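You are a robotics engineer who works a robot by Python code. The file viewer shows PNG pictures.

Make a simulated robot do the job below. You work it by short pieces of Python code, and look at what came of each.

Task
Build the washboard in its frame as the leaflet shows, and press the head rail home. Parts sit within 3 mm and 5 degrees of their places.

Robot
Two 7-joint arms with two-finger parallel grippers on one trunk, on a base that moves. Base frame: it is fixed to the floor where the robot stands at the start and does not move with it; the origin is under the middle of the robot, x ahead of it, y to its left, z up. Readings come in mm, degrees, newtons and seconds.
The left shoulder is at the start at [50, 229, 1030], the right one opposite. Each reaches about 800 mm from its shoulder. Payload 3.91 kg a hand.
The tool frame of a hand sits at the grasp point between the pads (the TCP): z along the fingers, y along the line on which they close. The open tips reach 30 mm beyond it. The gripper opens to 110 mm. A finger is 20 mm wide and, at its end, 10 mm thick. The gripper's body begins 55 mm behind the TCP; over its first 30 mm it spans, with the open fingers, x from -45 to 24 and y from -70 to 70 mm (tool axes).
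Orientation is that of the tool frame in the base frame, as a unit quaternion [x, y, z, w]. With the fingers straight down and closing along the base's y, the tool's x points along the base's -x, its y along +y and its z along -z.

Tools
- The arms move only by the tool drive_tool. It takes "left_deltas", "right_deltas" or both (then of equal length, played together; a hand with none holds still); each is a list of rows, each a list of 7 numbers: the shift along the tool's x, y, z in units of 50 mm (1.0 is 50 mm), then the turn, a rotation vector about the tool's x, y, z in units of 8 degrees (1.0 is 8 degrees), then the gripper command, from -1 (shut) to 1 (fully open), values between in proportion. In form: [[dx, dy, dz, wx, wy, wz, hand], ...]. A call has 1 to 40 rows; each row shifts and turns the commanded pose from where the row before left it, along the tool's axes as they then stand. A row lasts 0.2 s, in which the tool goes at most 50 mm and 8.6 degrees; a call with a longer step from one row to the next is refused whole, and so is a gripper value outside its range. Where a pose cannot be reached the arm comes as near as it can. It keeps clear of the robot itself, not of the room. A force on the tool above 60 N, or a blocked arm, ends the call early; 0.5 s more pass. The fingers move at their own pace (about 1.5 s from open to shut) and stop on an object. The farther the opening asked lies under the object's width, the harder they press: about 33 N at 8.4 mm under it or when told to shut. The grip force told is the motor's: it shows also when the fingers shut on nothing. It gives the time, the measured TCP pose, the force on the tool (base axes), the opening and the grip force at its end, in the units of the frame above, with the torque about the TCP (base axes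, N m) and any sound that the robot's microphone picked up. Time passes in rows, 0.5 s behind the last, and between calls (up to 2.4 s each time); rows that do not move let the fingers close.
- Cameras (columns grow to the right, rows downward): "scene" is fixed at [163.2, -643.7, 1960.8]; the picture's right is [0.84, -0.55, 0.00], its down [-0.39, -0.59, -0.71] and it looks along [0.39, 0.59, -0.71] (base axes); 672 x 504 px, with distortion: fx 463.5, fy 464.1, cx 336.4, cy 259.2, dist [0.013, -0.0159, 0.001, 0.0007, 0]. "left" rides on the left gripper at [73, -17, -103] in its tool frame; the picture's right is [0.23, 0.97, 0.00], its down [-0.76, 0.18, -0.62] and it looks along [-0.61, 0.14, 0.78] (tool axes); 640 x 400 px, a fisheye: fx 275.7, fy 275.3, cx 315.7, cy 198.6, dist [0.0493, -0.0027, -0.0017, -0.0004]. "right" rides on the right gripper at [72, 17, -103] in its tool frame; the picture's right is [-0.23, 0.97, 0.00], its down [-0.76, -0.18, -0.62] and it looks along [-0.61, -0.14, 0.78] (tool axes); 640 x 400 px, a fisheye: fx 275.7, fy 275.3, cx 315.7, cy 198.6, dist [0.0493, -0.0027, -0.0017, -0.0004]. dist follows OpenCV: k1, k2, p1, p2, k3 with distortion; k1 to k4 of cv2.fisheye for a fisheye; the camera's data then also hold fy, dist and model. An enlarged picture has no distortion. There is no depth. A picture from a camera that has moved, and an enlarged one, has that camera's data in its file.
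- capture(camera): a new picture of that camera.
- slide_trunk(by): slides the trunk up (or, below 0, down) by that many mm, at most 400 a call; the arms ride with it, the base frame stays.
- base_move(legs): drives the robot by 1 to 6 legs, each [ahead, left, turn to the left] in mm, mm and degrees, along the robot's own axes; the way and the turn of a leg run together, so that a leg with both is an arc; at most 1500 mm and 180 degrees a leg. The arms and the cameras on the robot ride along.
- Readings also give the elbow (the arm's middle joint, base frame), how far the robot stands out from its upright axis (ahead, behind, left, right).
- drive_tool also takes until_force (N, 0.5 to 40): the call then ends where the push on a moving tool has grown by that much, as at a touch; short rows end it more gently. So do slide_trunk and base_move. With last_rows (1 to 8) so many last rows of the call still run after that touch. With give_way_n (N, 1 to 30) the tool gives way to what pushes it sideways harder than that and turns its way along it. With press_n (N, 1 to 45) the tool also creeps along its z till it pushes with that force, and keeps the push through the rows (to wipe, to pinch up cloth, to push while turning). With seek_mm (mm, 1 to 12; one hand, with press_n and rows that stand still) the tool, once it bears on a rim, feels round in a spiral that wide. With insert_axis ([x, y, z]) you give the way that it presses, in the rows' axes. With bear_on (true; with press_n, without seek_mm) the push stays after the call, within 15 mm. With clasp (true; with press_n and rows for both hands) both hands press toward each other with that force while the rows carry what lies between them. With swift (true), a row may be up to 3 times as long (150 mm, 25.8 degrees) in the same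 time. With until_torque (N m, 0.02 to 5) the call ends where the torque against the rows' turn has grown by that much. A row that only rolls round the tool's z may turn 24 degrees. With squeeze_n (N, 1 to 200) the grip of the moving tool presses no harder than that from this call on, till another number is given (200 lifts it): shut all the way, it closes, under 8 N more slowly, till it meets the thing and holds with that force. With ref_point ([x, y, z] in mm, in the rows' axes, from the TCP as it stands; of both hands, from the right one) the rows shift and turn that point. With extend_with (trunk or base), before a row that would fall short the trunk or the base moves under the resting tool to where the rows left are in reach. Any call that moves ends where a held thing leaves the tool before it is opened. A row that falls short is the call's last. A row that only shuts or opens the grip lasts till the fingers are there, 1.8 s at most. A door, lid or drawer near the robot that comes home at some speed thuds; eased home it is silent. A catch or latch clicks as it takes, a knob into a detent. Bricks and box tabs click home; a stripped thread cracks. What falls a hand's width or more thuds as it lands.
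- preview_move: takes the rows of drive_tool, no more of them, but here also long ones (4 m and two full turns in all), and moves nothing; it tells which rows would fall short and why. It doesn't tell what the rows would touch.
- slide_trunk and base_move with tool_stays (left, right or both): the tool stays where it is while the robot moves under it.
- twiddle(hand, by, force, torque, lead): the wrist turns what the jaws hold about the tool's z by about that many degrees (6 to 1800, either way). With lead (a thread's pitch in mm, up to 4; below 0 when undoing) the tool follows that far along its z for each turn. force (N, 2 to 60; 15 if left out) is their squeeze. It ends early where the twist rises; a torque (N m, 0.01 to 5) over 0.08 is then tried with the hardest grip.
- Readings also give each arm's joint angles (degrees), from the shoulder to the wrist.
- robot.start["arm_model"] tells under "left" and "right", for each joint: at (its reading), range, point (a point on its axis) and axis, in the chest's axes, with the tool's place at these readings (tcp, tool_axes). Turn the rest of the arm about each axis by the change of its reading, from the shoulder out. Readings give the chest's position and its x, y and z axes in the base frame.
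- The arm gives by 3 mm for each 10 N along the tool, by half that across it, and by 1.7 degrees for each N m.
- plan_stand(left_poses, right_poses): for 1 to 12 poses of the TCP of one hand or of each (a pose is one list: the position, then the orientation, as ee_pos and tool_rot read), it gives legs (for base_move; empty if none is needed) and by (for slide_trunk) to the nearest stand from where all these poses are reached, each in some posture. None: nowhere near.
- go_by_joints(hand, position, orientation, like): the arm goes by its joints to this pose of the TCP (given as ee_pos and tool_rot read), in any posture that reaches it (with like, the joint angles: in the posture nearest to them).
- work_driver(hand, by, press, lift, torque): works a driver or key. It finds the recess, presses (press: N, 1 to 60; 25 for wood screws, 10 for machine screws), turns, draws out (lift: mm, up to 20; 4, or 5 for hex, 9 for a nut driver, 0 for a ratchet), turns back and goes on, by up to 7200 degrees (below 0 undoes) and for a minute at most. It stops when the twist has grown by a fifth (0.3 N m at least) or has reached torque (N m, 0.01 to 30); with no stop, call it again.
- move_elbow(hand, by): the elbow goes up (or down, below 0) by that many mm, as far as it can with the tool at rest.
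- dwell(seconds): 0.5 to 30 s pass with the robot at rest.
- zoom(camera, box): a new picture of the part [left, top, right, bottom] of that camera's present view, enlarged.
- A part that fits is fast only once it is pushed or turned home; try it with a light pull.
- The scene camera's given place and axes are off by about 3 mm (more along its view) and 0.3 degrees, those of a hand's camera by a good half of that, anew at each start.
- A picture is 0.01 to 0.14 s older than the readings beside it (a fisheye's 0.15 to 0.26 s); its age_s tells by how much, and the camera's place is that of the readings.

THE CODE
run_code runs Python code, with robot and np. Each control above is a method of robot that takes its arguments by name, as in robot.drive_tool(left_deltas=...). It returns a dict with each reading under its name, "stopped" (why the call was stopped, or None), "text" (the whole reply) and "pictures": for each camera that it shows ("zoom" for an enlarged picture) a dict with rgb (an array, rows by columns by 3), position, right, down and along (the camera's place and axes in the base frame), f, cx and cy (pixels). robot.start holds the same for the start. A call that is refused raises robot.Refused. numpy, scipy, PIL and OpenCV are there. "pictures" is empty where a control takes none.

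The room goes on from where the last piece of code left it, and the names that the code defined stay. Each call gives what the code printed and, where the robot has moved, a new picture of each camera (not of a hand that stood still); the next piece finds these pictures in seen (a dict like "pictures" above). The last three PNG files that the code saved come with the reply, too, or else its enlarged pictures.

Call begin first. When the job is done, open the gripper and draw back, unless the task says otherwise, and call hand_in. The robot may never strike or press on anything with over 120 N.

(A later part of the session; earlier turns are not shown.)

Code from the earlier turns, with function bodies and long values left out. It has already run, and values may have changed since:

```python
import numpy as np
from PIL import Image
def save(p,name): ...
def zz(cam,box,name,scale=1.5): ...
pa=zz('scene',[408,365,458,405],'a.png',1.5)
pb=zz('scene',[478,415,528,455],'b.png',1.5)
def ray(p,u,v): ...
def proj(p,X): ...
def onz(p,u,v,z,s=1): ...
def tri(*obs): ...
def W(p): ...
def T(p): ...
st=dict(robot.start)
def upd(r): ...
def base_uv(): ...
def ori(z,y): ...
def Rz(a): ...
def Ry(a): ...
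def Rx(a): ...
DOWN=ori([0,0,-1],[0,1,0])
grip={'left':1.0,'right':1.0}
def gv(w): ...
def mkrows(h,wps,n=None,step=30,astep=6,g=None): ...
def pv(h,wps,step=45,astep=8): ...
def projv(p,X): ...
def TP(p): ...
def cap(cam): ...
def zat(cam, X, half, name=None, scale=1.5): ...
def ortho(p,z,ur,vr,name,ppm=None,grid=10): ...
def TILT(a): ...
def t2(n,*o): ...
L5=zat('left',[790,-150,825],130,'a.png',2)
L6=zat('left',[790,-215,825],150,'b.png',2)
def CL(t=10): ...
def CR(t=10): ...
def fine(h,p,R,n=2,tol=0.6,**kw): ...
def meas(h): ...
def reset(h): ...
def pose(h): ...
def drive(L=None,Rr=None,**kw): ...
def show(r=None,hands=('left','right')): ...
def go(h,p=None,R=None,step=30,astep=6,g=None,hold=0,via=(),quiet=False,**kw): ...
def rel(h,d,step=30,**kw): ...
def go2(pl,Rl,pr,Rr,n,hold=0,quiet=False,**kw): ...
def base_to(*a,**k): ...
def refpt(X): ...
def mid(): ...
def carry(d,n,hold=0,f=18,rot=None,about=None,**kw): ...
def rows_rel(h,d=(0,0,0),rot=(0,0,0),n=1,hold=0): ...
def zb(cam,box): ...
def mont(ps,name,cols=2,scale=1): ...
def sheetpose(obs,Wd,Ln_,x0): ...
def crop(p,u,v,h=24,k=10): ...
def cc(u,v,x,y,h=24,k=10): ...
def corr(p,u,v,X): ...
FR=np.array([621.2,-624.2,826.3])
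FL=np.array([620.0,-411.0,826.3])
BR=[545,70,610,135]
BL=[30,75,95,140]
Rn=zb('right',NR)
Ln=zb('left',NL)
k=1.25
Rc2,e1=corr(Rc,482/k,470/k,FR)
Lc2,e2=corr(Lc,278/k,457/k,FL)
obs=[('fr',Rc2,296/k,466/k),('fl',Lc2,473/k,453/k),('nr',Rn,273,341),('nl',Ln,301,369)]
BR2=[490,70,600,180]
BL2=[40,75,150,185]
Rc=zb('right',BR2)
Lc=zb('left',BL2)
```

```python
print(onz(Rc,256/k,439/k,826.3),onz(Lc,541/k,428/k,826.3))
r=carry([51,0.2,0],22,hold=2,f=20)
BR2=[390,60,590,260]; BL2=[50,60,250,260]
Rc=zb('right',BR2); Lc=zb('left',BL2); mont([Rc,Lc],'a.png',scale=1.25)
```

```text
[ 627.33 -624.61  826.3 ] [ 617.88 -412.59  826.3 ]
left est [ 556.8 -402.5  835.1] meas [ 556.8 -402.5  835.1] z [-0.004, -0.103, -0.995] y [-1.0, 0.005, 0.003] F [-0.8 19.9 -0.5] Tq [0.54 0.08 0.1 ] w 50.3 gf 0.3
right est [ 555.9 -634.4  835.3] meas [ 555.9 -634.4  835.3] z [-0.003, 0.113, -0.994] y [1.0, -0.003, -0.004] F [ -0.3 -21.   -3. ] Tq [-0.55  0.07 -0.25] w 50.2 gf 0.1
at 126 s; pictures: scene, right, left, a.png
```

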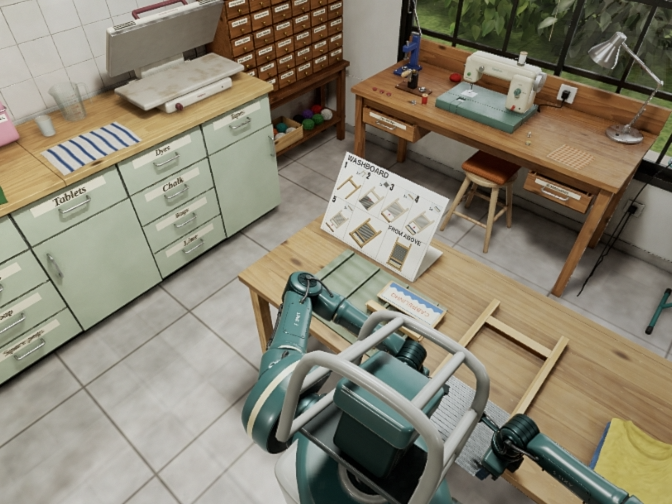

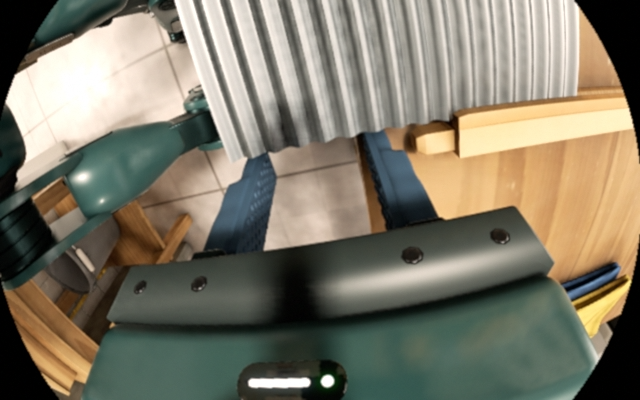

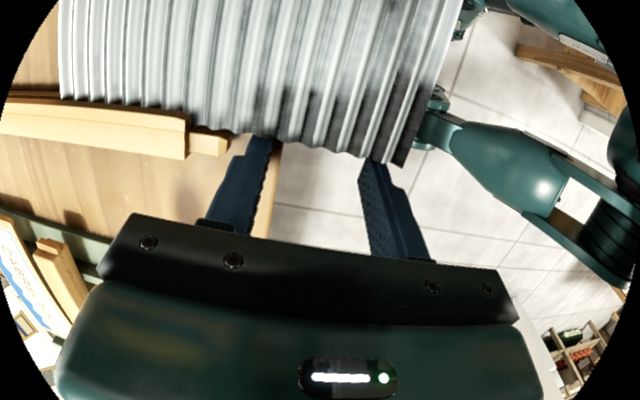

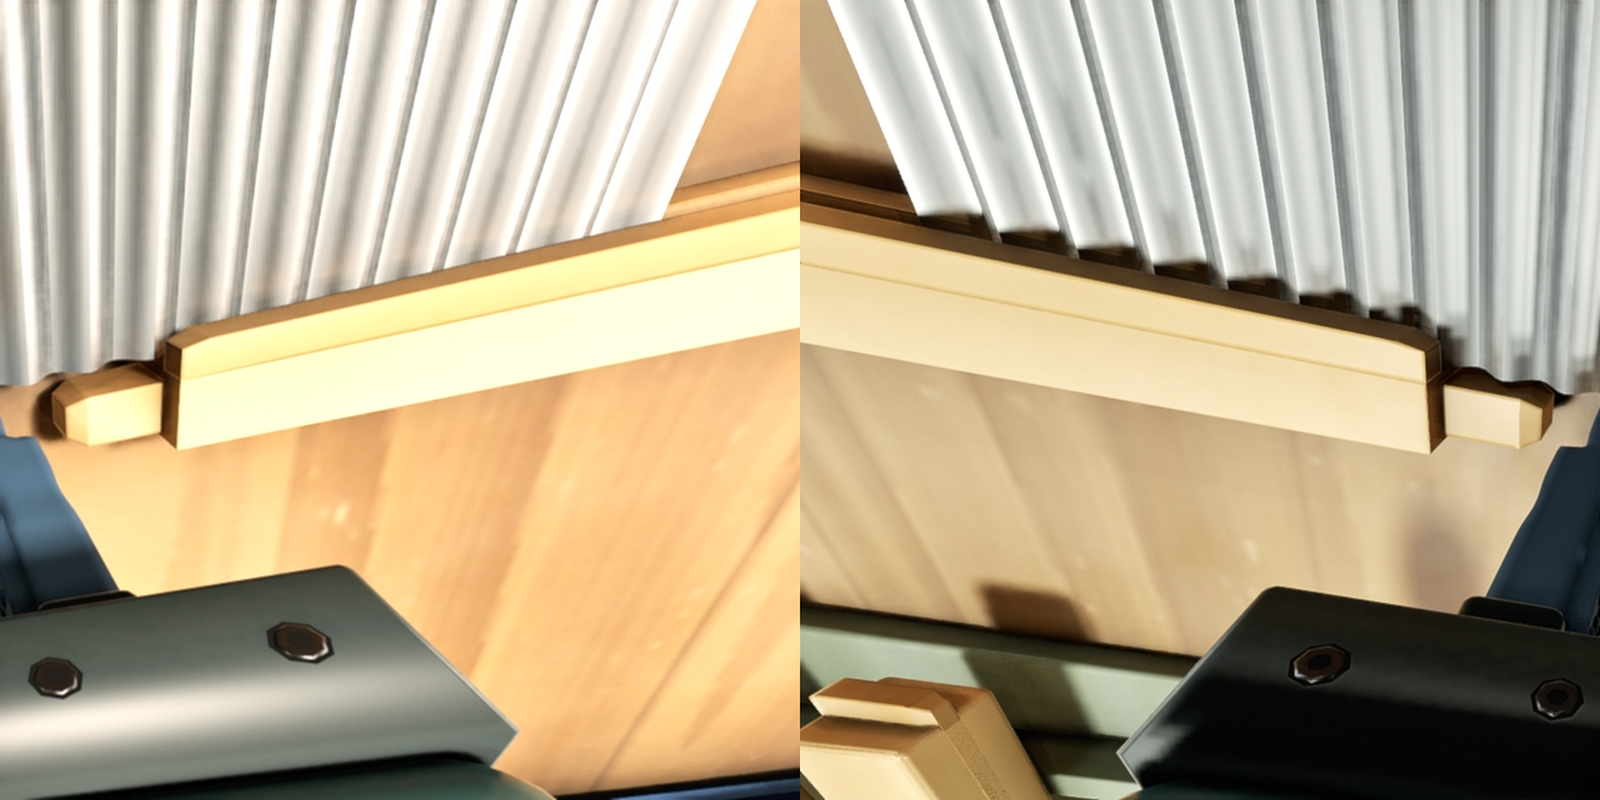

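```python
r=drive(rows_rel('left',(0,16,0),n=10,hold=2),rows_rel('right',(0,-16,0),n=10,hold=2)); reset('left'); reset('right'); show(r)
```

```text
left off by [-0.7 -7.4  2.5] [0.2 1.7 0.4]
right off by [0.1 7.2 3.2] [-0.4  1.9 -0.9]
left est [ 556.1 -393.9  837.6] meas [ 556.1 -393.9  837.6] z [-0.001, -0.134, -0.991] y [-1.0, 0.012, -0.0] F [ 0.3 -0.6  0.1] Tq [0.04 0.03 0.  ] w 50.4 gf 0.1
right est [ 556.1 -643.2  838.5] meas [ 556.1 -643.2  838.5] z [0.003, 0.146, -0.989] y [1.0, 0.012, 0.005] F [-0.  -0.2  0.2] Tq [-0.02  0.01  0.01] w 49.8 gf 0.0
at 128 s; pictures: scene, right, left
```

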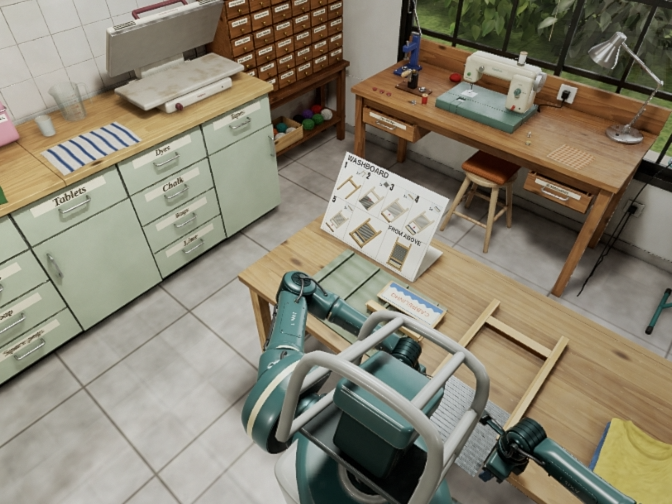

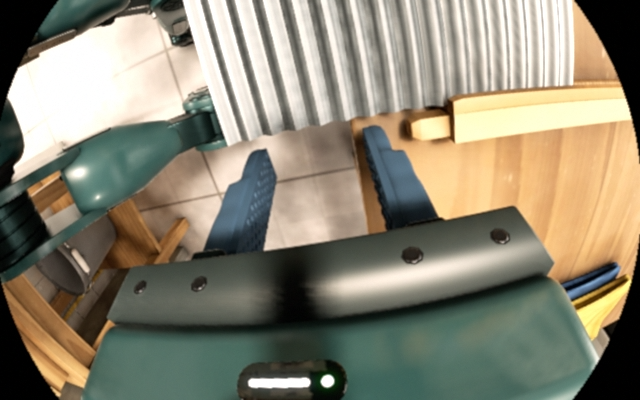

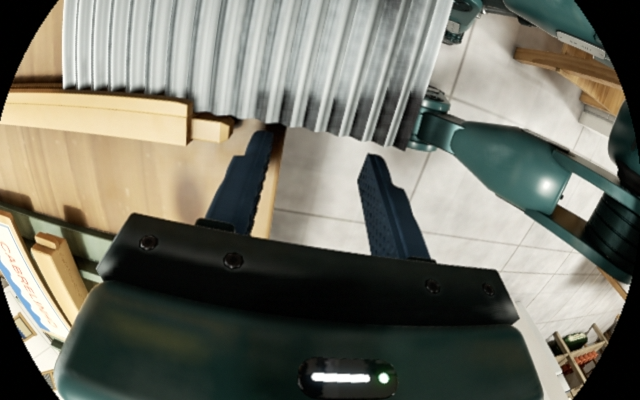

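```python
go2([556,-380,930],CL(8),[556,-655,930],CR(8),4)
go('left',[640,-260,960],CL(8))
go('right',[485,-518,900],DOWN,g=gv(80),hold=3)
R7=cap('right')
print(st['right_joint angles'])
ortho(zb('right',[120,0,520,260]),815,(440,800),(-700,-340),'a.png',grid=20);
```

```text
left est [ 555.9 -380.7  929.9] meas [ 555.9 -381.2  929.8] z [0.002, -0.137, -0.991] y [-1.0, 0.002, -0.002] F [-0.3 -0.3 -0.5] Tq [-0.03 -0.   -0.03] w 50.4 gf 0.0
right est [ 556.4 -655.   929.8] meas [ 556.6 -655.   929.7] z [-0.003, 0.141, -0.99] y [1.0, 0.003, -0.003] F [-0.2 -0.3 -0.5] Tq [-0.05 -0.01  0.01] w 49.8 gf 0.0
left est [ 640.  -260.3  960.6] meas [ 640.  -260.6  961.2] z [0.0, -0.14, -0.99] y [-1.0, -0.002, 0.0] F [ 0.1 -0.4 -0.2] Tq [0.02 0.04 0.02] w 50.4 gf 0.1
right est [ 485.  -517.   899.7] meas [ 485.  -516.   899.5] z [0.001, -0.002, -1.0] y [0.001, 1.0, -0.002] F [-0.4  0.1  0.3] Tq [-0.04 -0.02  0.01] w 79.4 gf 0.0
[85.5, 14.9, -99.9, 120.3, -99.5, 83.0, -73.2]
at 135 s; pictures: scene, right, left, a.png
```

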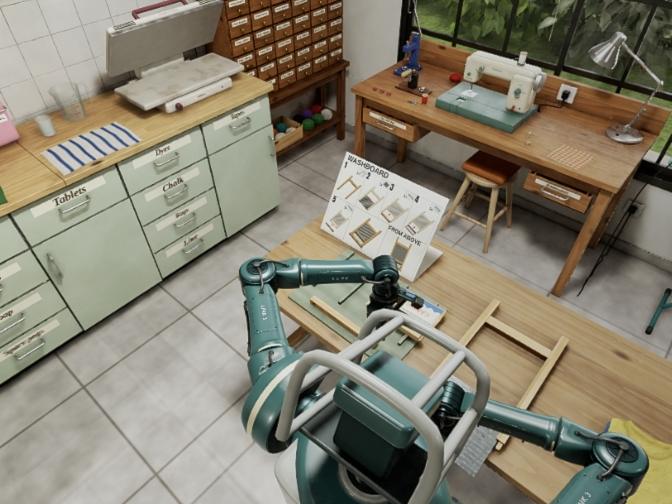

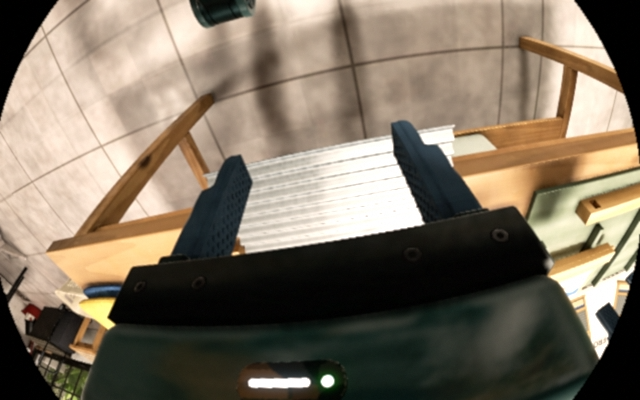

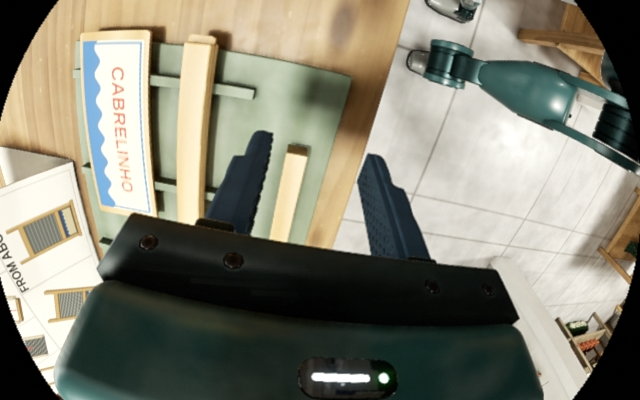

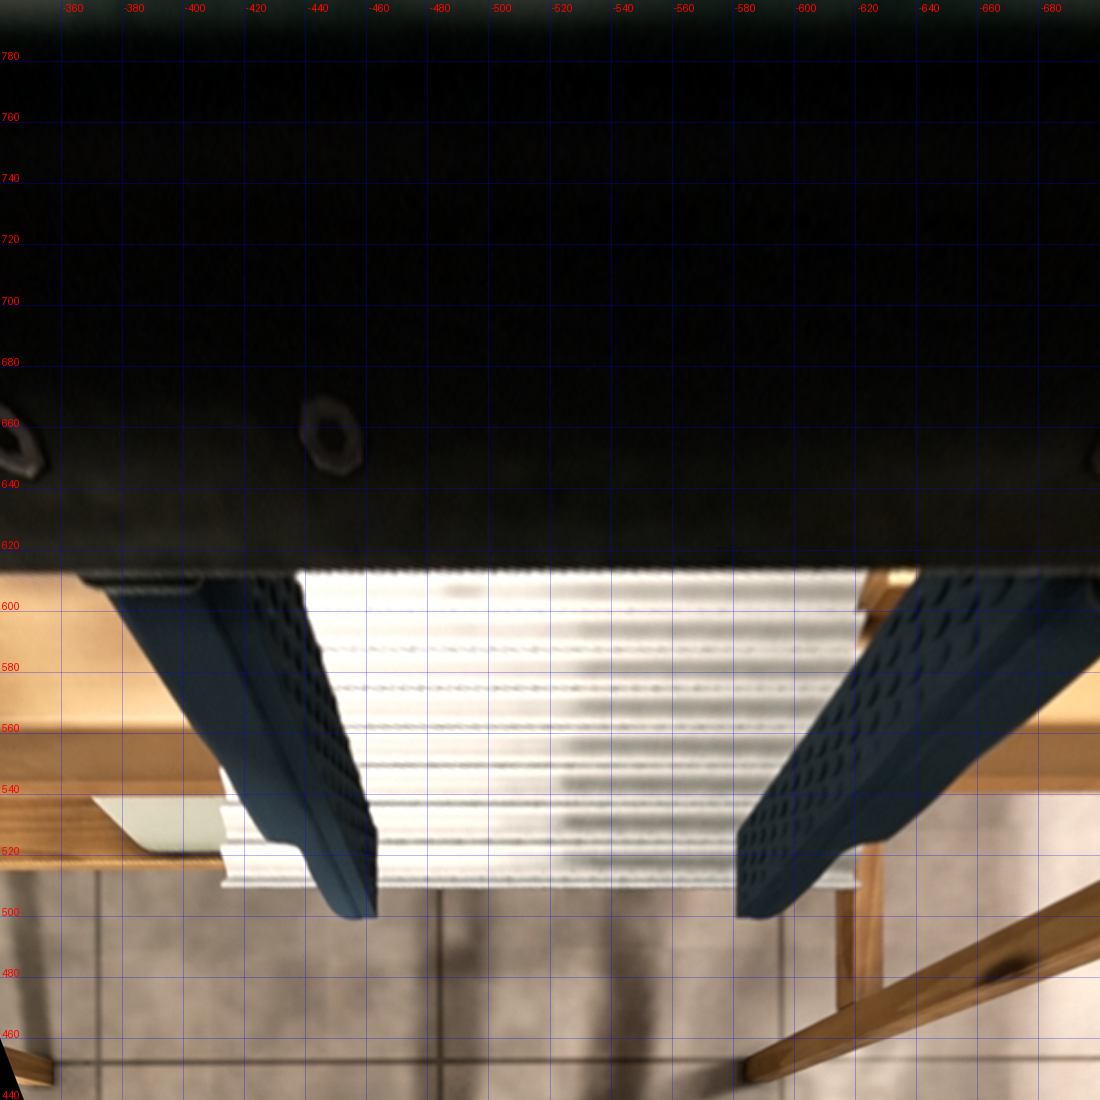

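```python
go('right',[485,-517.7,835],DOWN,step=15)
go('right',[610,-517.7,835],DOWN,step=5,until_force=5,hold=2)
```

```text
right est [ 484.7 -518.1  835.4] meas [ 484.4 -518.6  835.9] z [0.001, -0.002, -1.0] y [0.001, 1.0, -0.002] F [-0.2 -0.3  0.1] Tq [-0.    0.03  0.  ] w 79.4 gf 0.1
right est [ 609.5 -518.1  835. ] meas [ 608.9 -518.5  834.9] z [0.001, -0.002, -1.0] y [0.0, 1.0, -0.002] F [-1.4 -0.4  0.3] Tq [0.01 0.03 0.05] w 79.4 gf 0.1
at 143 s; pictures: scene, right
```

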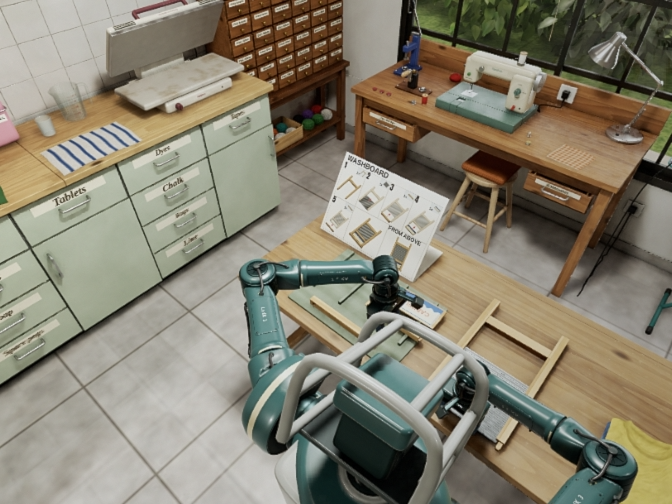

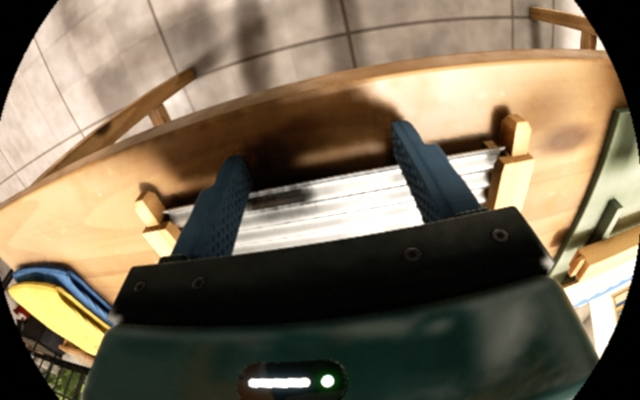

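```python
print('mouth L seam',onz(TP(pa),375,470,826.3,1.5),'R seam',onz(TP(pb),409,487,826.3,1.5))
pf=zb('scene',[470,290,580,370]); Image.fromarray(pf['rgb']).resize((1008,759),Image.LANCZOS).save('a.png')
for n,(u,v) in [('rail near L',(141,305)),('rail far L',(183,253)),('rail near R',(708,636)),('rail far R',(746,575)),('leg L outer',(224,95)),('leg L inner',(281,126)),('leg R inner',(843,436)),('leg R outer',(908,471))]: print(n,onz(pf,u,v,826.3,1.5).round(1))
```

```text
mouth L seam [ 624.98 -420.52  826.3 ] R seam [ 627.86 -631.18  826.3 ]
rail near L [ 934.9 -425.6  826.3]
rail far L [ 963.7 -425.2  826.3]
rail near R [ 937.9 -620.   826.3]
rail far R [ 967.2 -619.3  826.3]
leg L outer [1035.1 -401.8  826.3]
leg L inner [1035.6 -423.2  826.3]
leg R inner [1038.9 -620.2  826.3]
leg R outer [1039.5 -641.3  826.3]
at 143 s; pictures: a.png
```

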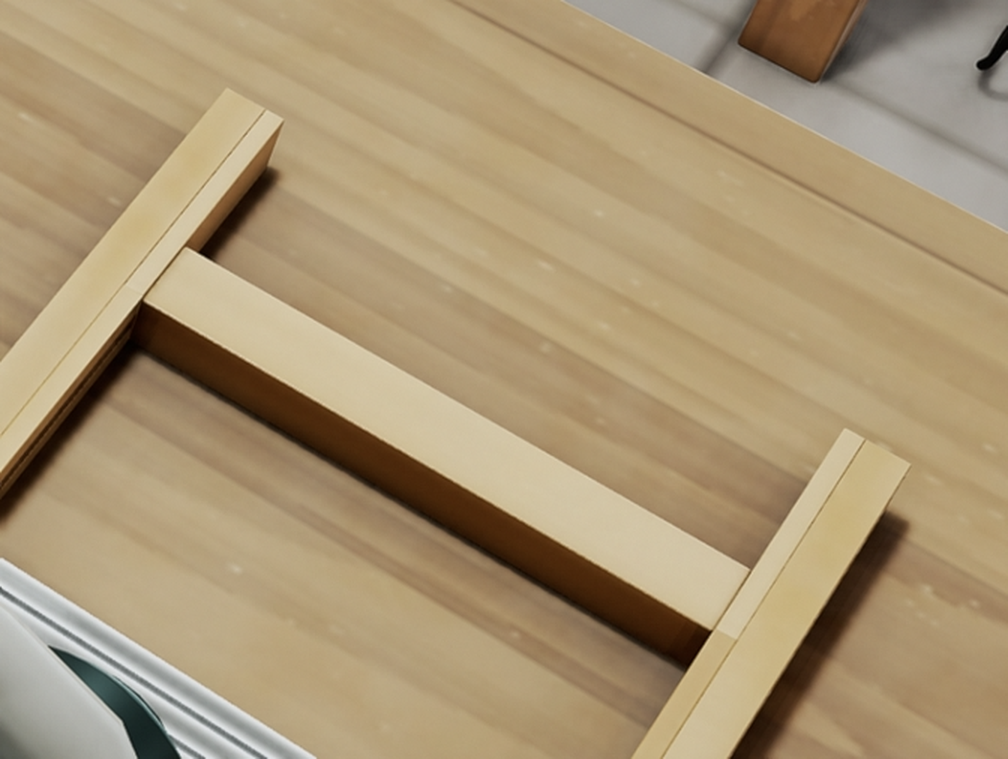

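```python
go('right',[600,-517.7,836],DOWN)
go('right',[590,-600,930],DOWN,via=[([600,-517.7,900],DOWN)])
r=base_to(275,-430); show(r)
HL=Ry(-15)@CL(15)
pv('left',[([820,-395,920],HL),([820,-395,856],HL)])
print(HL)
```

```text
right est [ 601.  -517.7  836.1] meas [ 602.7 -517.6  836.2] z [-0.001, 0.001, -1.0] y [0.001, 1.0, 0.001] F [-0.2  0.1  0.5] Tq [-0.02 -0.   -0.03] w 79.4 gf 0.0
right est [ 589.2 -600.6  930. ] meas [ 588.2 -601.2  929.9] z [-0.0, 0.004, -1.0] y [-0.0, 1.0, 0.004] F [ 0.5  0.1 -0.1] Tq [ 0.    0.01 -0.03] w 79.4 gf 0.3
base [ 276.3 -427.5    0.4] None
left est [ 721.1 -168.9  961.4] meas [ 721.1 -168.9  961.4] z [-0.001, -0.139, -0.99] y [-1.0, -0.003, 0.001] F [ 0.2 -0.1  0.5] Tq [ 0.    0.01 -0.02] w 50.4 gf 0.0
right est [ 670.3 -510.1  928.7] meas [ 670.3 -510.1  928.7] z [-0.002, 0.002, -1.0] y [0.003, 1.0, 0.002] F [-0.1 -0.7 -0.6] Tq [ 0.   -0.02  0.02] w 79.4 gf 0.1
every row is in reach
[[-0.07 -0.97  0.25]
 [-0.97  0.   -0.26]
 [ 0.25 -0.26 -0.93]]
at 146 s; pictures: scene, right, left
```

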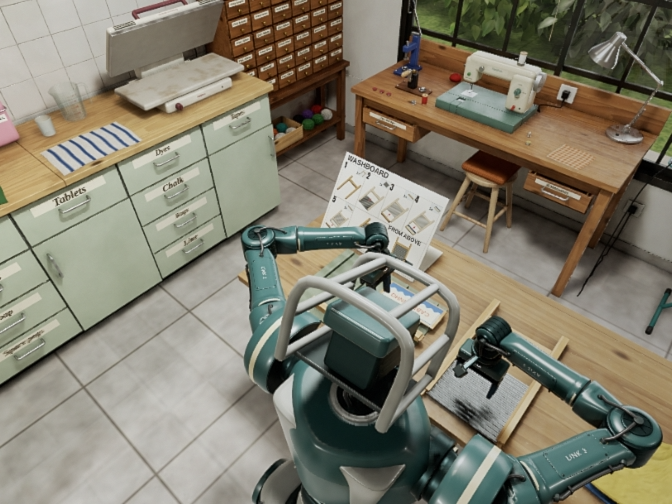

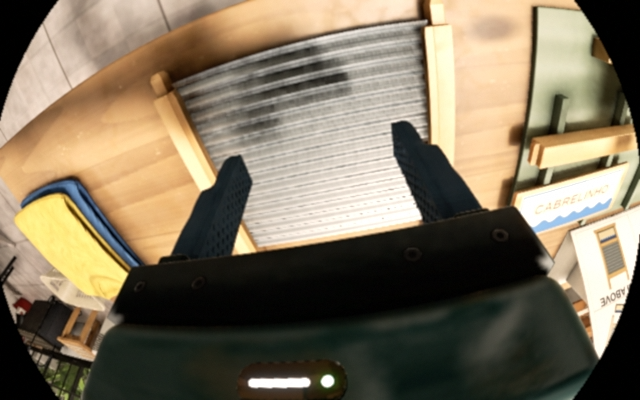

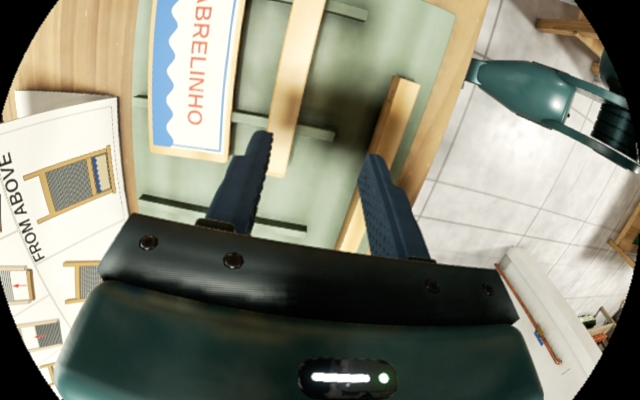

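```python
go('right',[600,-517.7,900],DOWN)
go('right',[600,-517.7,835.5],DOWN,step=15)
go('left',[855,-407,900],CL(15),g=gv(4),via=[([800,-350,950],CL(15))],hold=2)
go('left',[855,-407,868],CL(15))
go('left',[855,-407,848],CL(15),step=2,until_force=10)
r=upd(robot.dwell(seconds=0.6)); show(r)
```

```text
right est [ 599.7 -516.9  901.3] meas [ 599.5 -516.3  902.3] z [0.0, 0.002, -1.0] y [0.002, 1.0, 0.002] F [-0.  -0.1 -0.7] Tq [ 0.01  0.02 -0.01] w 79.4 gf 0.2
right est [ 600.  -518.1  835.2] meas [ 599.9 -518.6  834.9] z [-0.001, -0.001, -1.0] y [-0.0, 1.0, -0.001] F [-0.9  0.5 -0.2] Tq [ 0.03 -0.03  0.  ] w 79.4 gf 0.0
left est [ 855.3 -405.8  900.4] meas [ 855.4 -405.   900.7] z [0.003, -0.257, -0.966] y [-1.0, -0.0, -0.003] F [ 0.6 -0.2 -0.2] Tq [ 0.03 -0.01  0.02] w 3.9 gf 0.1
left est [ 855.5 -408.   867.3] meas [ 856.1 -409.4  866.4] z [-0.0, -0.258, -0.966] y [-1.0, 0.001, -0.0] F [ 0.6  0.3 -0.8] Tq [-0.01 -0.01 -0.01] w 3.9 gf 0.0
STOPPED: stopped in row 9 (left hand): the force on the tool changed by as much as was asked; the commanded pose now lies on the row's line, as far along as the tool got
left est [ 855.4 -406.2  857.6] meas [ 855.4 -406.2  857.6] z [0.003, -0.258, -0.966] y [-1.0, 0.001, -0.003] F [-0.1 -0.4  1. ] Tq [ 0.02  0.   -0.02] w 3.9 gf 0.1
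left est [ 855.4 -406.2  857.6] meas [ 855.5 -406.5  857.6] z [0.003, -0.258, -0.966] y [-1.0, 0.001, -0.003] F [-0.1  0.1  0.3] Tq [-0.03 -0.01 -0.01] w 3.9 gf 0.1
right est [ 600.  -518.1  835.2] meas [ 600.1 -519.1  835.2] z [-0.001, -0.001, -1.0] y [-0.0, 1.0, -0.001] F [-0.2  0.   0.1] Tq [ 0.01 -0.04  0.  ] w 79.4 gf 0.1
at 155 s; pictures: scene, right, left
```

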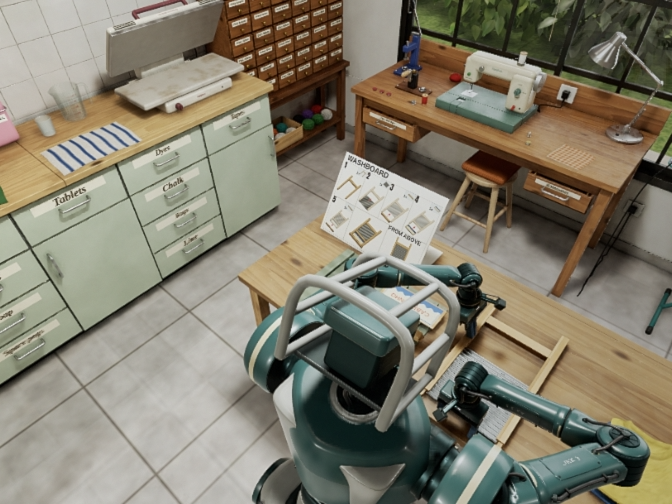

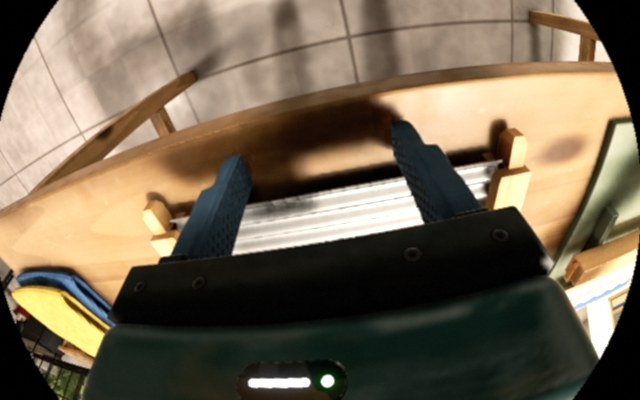

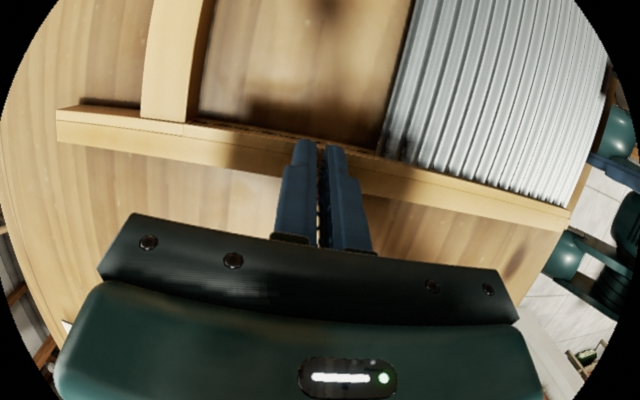

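```python
def bear(h,f,n=8):
    p,R=pose(h); ax=[float(x) for x in R.T@np.array([0,0,-1.])]
    rows=[[0,0,0,0,0,0,grip[h]]]*n
    r=drive(rows if h=='left' else None,rows if h=='right' else None,press_n=f,bear_on=True,insert_axis=ax); show(r,(h,)); return r
bear('left',20)
go('right',[705,-517.7,835.5],DOWN,step=5,until_force=5)
r=go('right',[732,-517.7,835.5],DOWN,step=1.5,until_force=5); show(r)
p=zb('left',[130,30,330,180]); mont([p],'a.png',1,1.5)
```

```text
left est [ 856.1 -406.2  858.4] meas [ 856.1 -406.2  858.4] z [0.005, -0.264, -0.965] y [-1.0, 0.001, -0.005] F [-3.2  2.4 17.1] Tq [ 0.12  0.12 -0.02] w 3.9 gf 0.0
right est [ 705.9 -517.2  835.3] meas [ 706.9 -516.7  835.1] z [-0.0, -0.001, -1.0] y [-0.0, 1.0, -0.001] F [-1.2 -0.4  0.7] Tq [0.06 0.04 0.02] w 79.4 gf 0.2
STOPPED: stopped in row 15 (right hand): the force on the tool changed by as much as was asked; the commanded pose now lies on the row's line, as far along as the tool got
right est [ 724.2 -519.2  834.5] meas [ 724.2 -519.2  834.5] z [-0.002, -0.002, -1.0] y [-0.003, 1.0, -0.002] F [-1.5 -0.   0.4] Tq [0.   0.01 0.06] w 79.4 gf 0.1
STOPPED: stopped in row 15 (right hand): the force on the tool changed by as much as was asked; the commanded pose now lies on the row's line, as far along as the tool got
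left est [ 856.1 -406.2  858.4] meas [ 856.2 -406.3  858.4] z [0.005, -0.264, -0.965] y [-1.0, 0.001, -0.005] F [-3.4  2.6 21.5] Tq [ 0.1   0.16 -0.01] w 3.9 gf 0.1
right est [ 724.2 -519.2  834.5] meas [ 724.2 -519.2  834.5] z [-0.002, -0.002, -1.0] y [-0.003, 1.0, -0.002] F [-1.5 -0.   0.4] Tq [0.   0.01 0.06] w 79.4 gf 0.1
at 166 s; pictures: scene, right, a.png
```

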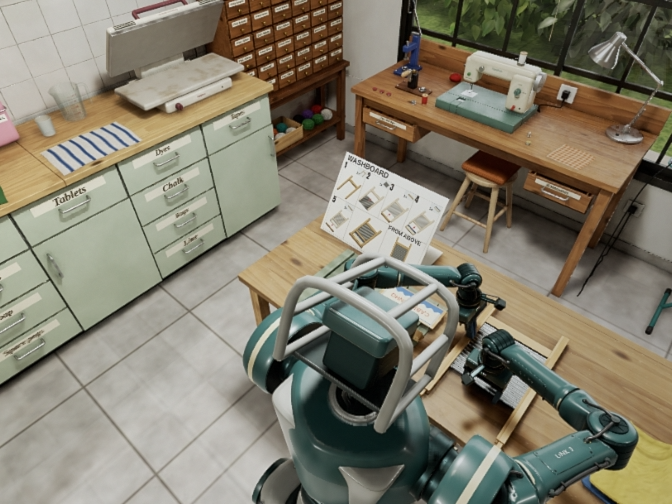

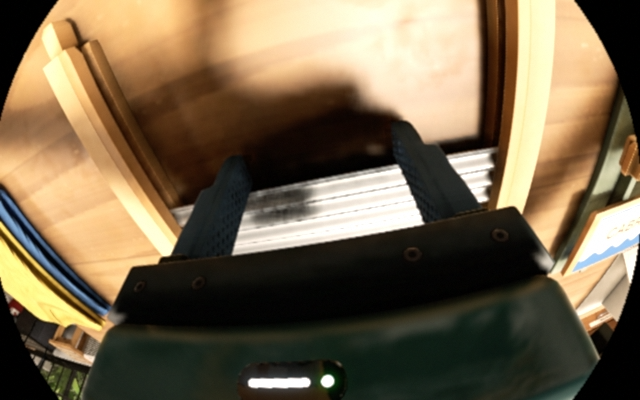

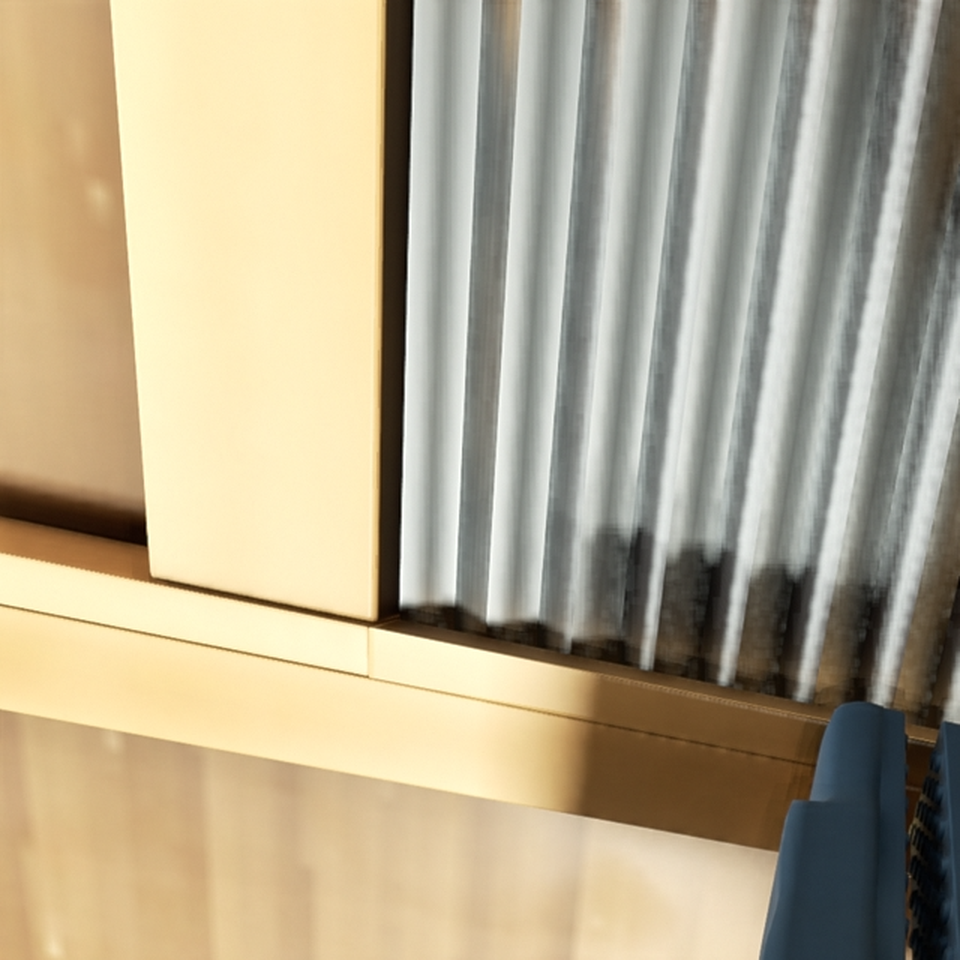

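```python
go('right',[710,-518,836],DOWN,step=10)
go('right',[690,-530,930],DOWN,g=1,via=[([710,-518,880],DOWN)])
go('left',[855,-400,900],CL(15),step=15,g=gv(4))
go('left',[720,-210,960],DOWN,via=[([780,-300,960],CL(0))],g=1,hold=2)
A1=zat('left',[748,-210,835],125,'a.png',2)
go('left',[690,-210,900],TILT(15),hold=2)
A2=zat('left',[748,-210,835],125,'b.png',2)
```

```text
right est [ 710.3 -517.4  836.4] meas [ 710.6 -516.9  836.7] z [-0.0, -0.001, -1.0] y [-0.001, 1.0, -0.001] F [ 0.4 -0.  -0.1] Tq [ 0.01 -0.    0.  ] w 79.4 gf 0.0
right est [ 690.2 -530.7  929.4] meas [ 690.5 -531.5  928.7] z [0.002, -0.0, -1.0] y [-0.001, 1.0, -0.0] F [-0.1 -0.2  1.1] Tq [-0.01 -0.02  0.02] w 109.7 gf 0.2
left off by [ -0.9  -0.2 -13.8] [-0.4 -0.4 -0.1]
left est [ 854.1 -400.2  886.2] meas [ 854.1 -400.2  886.2] z [-0.006, -0.253, -0.968] y [-1.0, -0.001, 0.007] F [ 0.1 -0.2 -0.8] Tq [-0.02  0.01  0.01] w 4.1 gf 0.2
left est [ 719.8 -210.6  960.7] meas [ 719.7 -211.1  961.1] z [0.001, -0.004, -1.0] y [0.004, 1.0, -0.004] F [-0.1  0.3  0. ] Tq [ 0.03 -0.03 -0.03] w 110.1 gf 0.0
left est [ 689.8 -210.7  901.5] meas [ 689.7 -211.5  903.1] z [0.26, -0.0, -0.966] y [-0.001, 1.0, -0.0] F [ 0.1  0.2 -0. ] Tq [ 0.03 -0.02  0.  ] w 110.1 gf 0.1
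at 175 s; pictures: scene, right, left, a.png, b.png
```

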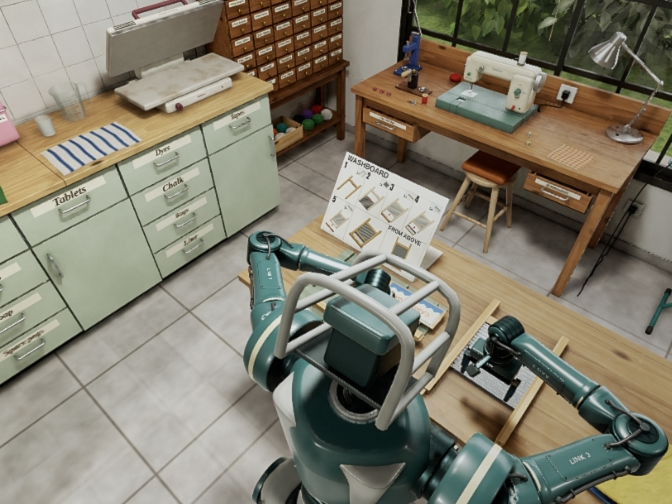

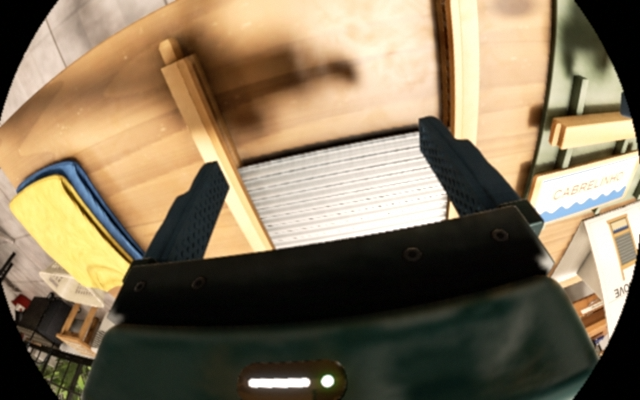

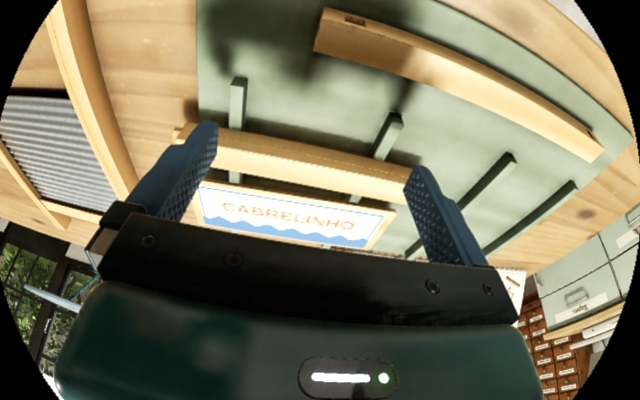

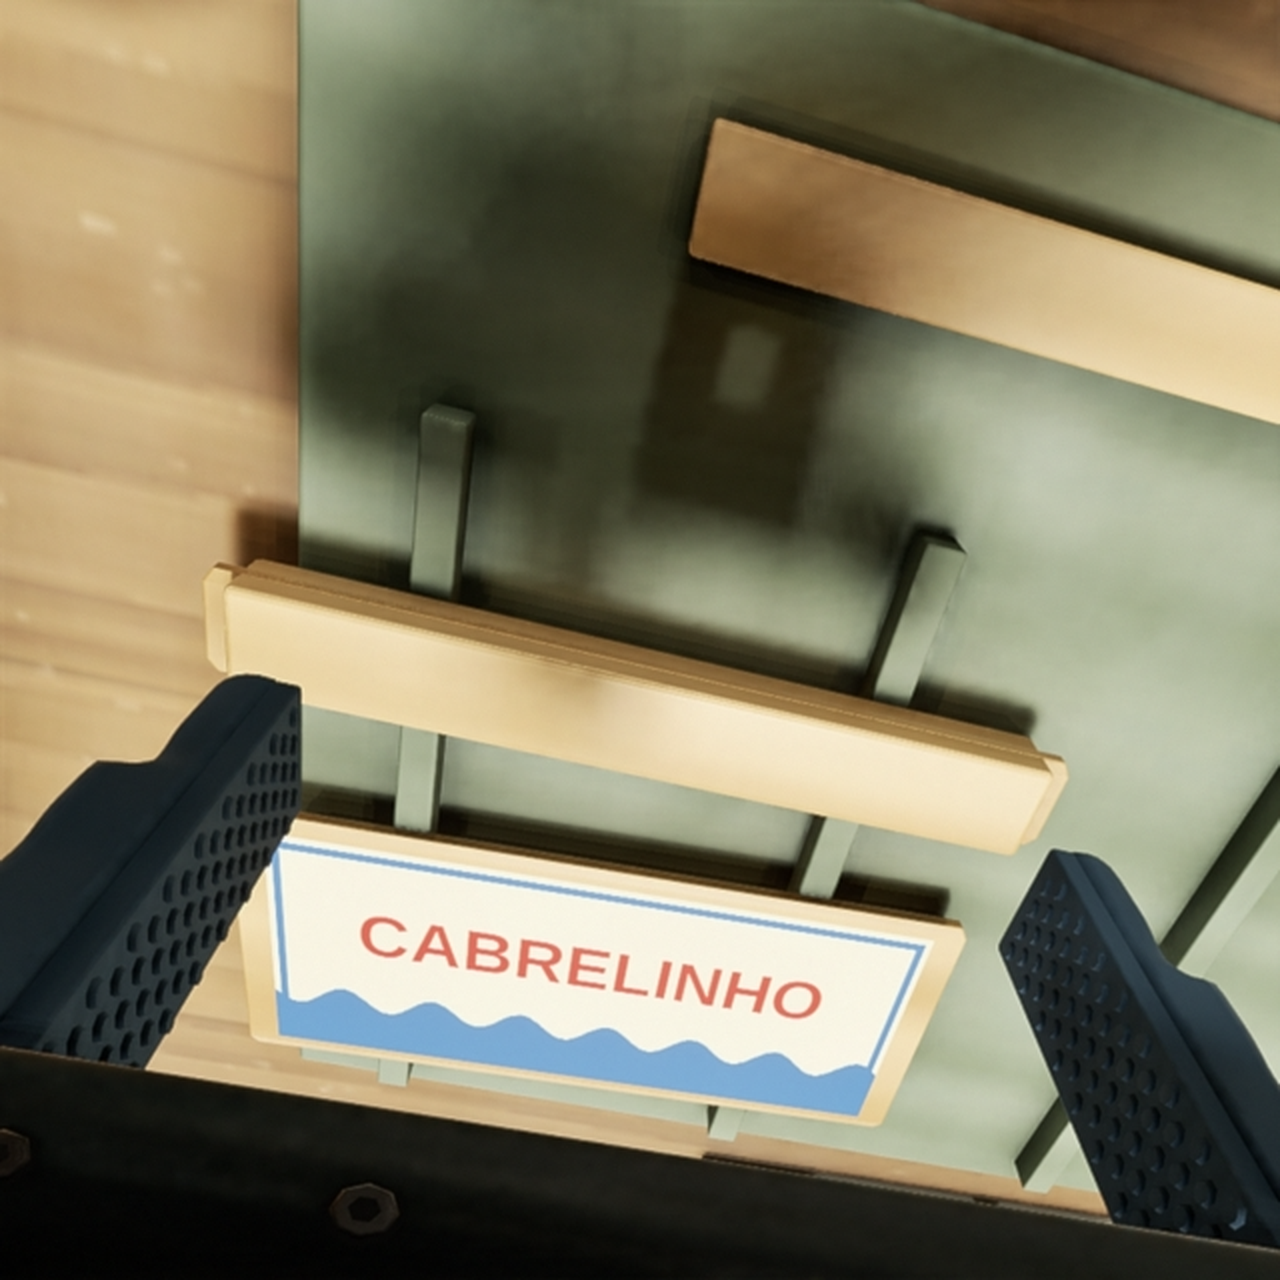

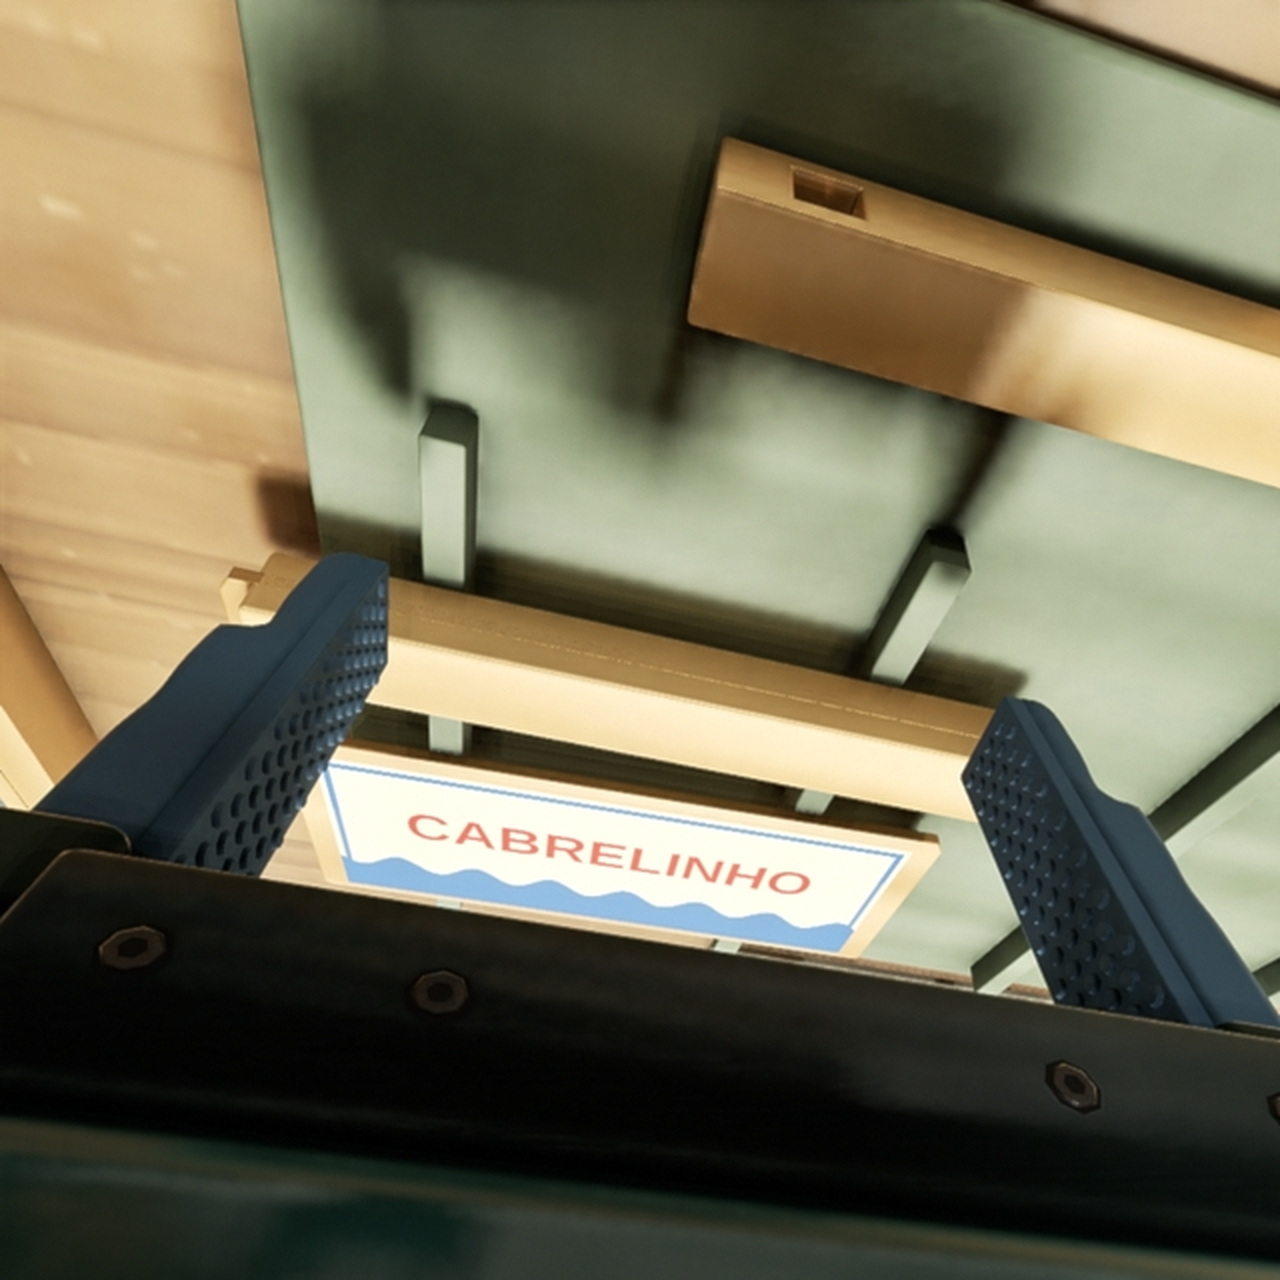

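```python
t2('tongue L near',(L5,922,566,2),(L6,1124,630,2),(A1,1068,775,2))
t2('tongue R near',(L6,297,452,2),(A1,204,580,2),(A2,220,587,2))
t2('tongue R near2',(L6,309,441,2),(A1,217,570,2),(A2,230,578,2))
t2('rail top nl',(L5,891,572,2),(L6,1105,633,2),(A1,1052,775,2))
t2('rail top fl',(L5,866,673,2),(L6,1076,706,2),(A1,1014,854,2))
t2('rail top nr',(L6,318,461,2),(A1,226,590,2),(A2,241,612,2))
t2('panel frame nl',(L5,807,801,2),(L6,993,793,2),(A1,927,946,2),(A2,907,854,2))
t2('panel blue fl',(L5,767,1023,2),(L6,932,962,2),(A1,858,1116,2),(A2,839,951,2))
t2('panel blue fr',(L6,351,881,2),(A1,279,1034,2),(A2,348,880,2))
t2('head nr top',(L6,782,46,2),(A1,716,120,2),(A2,719,187,2))
t2('head fr top',(L6,757,165,2),(A1,689,253,2),(A2,688,322,2))
t2('bar end',(L5,113,128,2),(L6,507,294,2),(A1,421,415,2),(A2,419,433,2))
for z in (836,839,842):
    print(z,[onz(A1,u,v,z,2).round(1).tolist() for u,v in[(204,580),(208,655),(1068,775),(1043,832)]])
for z in (844,847):
    print(z,[onz(A1,u,v,z,2).round(1).tolist() for u,v in[(226,590),(229,678),(1052,775),(1014,854)]])
```

```text
tongue L near [ 735.9 -107.9  842.5] [0.62, 0.55, 0.1]
tongue R near [ 738.3 -313.9  836.7] [1.96, 0.37, 1.72]
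tongue R near2 [ 735.5 -311.3  836. ] [1.81, 0.22, 1.77]
rail top nl [ 735.8 -114.4  847.4] [0.51, 0.43, 0.84]
rail top fl [ 757.6 -113.8  848.3] [0.81, 0.34, 0.56]
rail top nr [ 735.8 -306.1  845.3] [1.36, 0.22, 1.23]
panel frame nl [ 801.9 -116.8  829.6] [0.81, 0.12, 1.13, 0.68]
panel blue fl [ 874.2 -112.3  829.9] [0.6, 0.86, 0.83, 1.25]
panel blue fr [ 880.6 -302.6  829.9] [1.61, 0.38, 1.99]
head nr top [ 637.2 -222.   833.6] [1.07, 0.36, 0.97]
head fr top [ 657.2 -222.3  833.6] [1.55, 0.83, 1.16]
bar end [ 697.5 -271.7  821.9] [0.3, 1.6, 0.14, 1.33]
836 [[738.2, -314.2, 836.0], [755.7, -314.3, 836.0], [738.7, -104.4, 836.0], [755.3, -103.2, 836.0]]
839 [[737.0, -313.0, 839.0], [754.3, -313.2, 839.0], [737.4, -106.0, 839.0], [753.8, -104.8, 839.0]]
842 [[735.8, -311.9, 842.0], [752.9, -312.0, 842.0], [736.2, -107.6, 842.0], [752.4, -106.4, 842.0]]
844 [[736.1, -306.6, 844.0], [756.4, -306.9, 844.0], [736.3, -112.4, 844.0], [759.1, -111.8, 844.0]]
847 [[734.9, -305.5, 847.0], [754.9, -305.8, 847.0], [735.1, -114.0, 847.0], [757.6, -113.4, 847.0]]
at 175 s; pictures: none, as the robot has not moved
```

```python
G=CL(0)
go('left',[746.5,-245,905],G,via=[([700,-220,930],DOWN)],g=gv(48),hold=2)
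go('left',[746.5,-245,857],G,step=6,until_force=4,hold=1)
B1=zb('left',[230,0,430,200]); mont([B1],'a.png',1,1.5)
```

```text
left est [ 746.5 -244.2  903.6] meas [ 746.4 -243.2  901.7] z [-0.001, 0.001, -1.0] y [-1.0, -0.002, 0.001] F [-0.2 -0.2 -0.4] Tq [0.   0.   0.03] w 48.5 gf 0.0
left est [ 746.8 -245.5  856.6] meas [ 747.3 -246.3  856.1] z [-0.001, 0.001, -1.0] y [-1.0, -0.002, 0.001] F [-0.2 -0.3  0.1] Tq [ 0.04  0.01 -0.04] w 48.5 gf 0.0
at 182 s; pictures: scene, left, a.png
```

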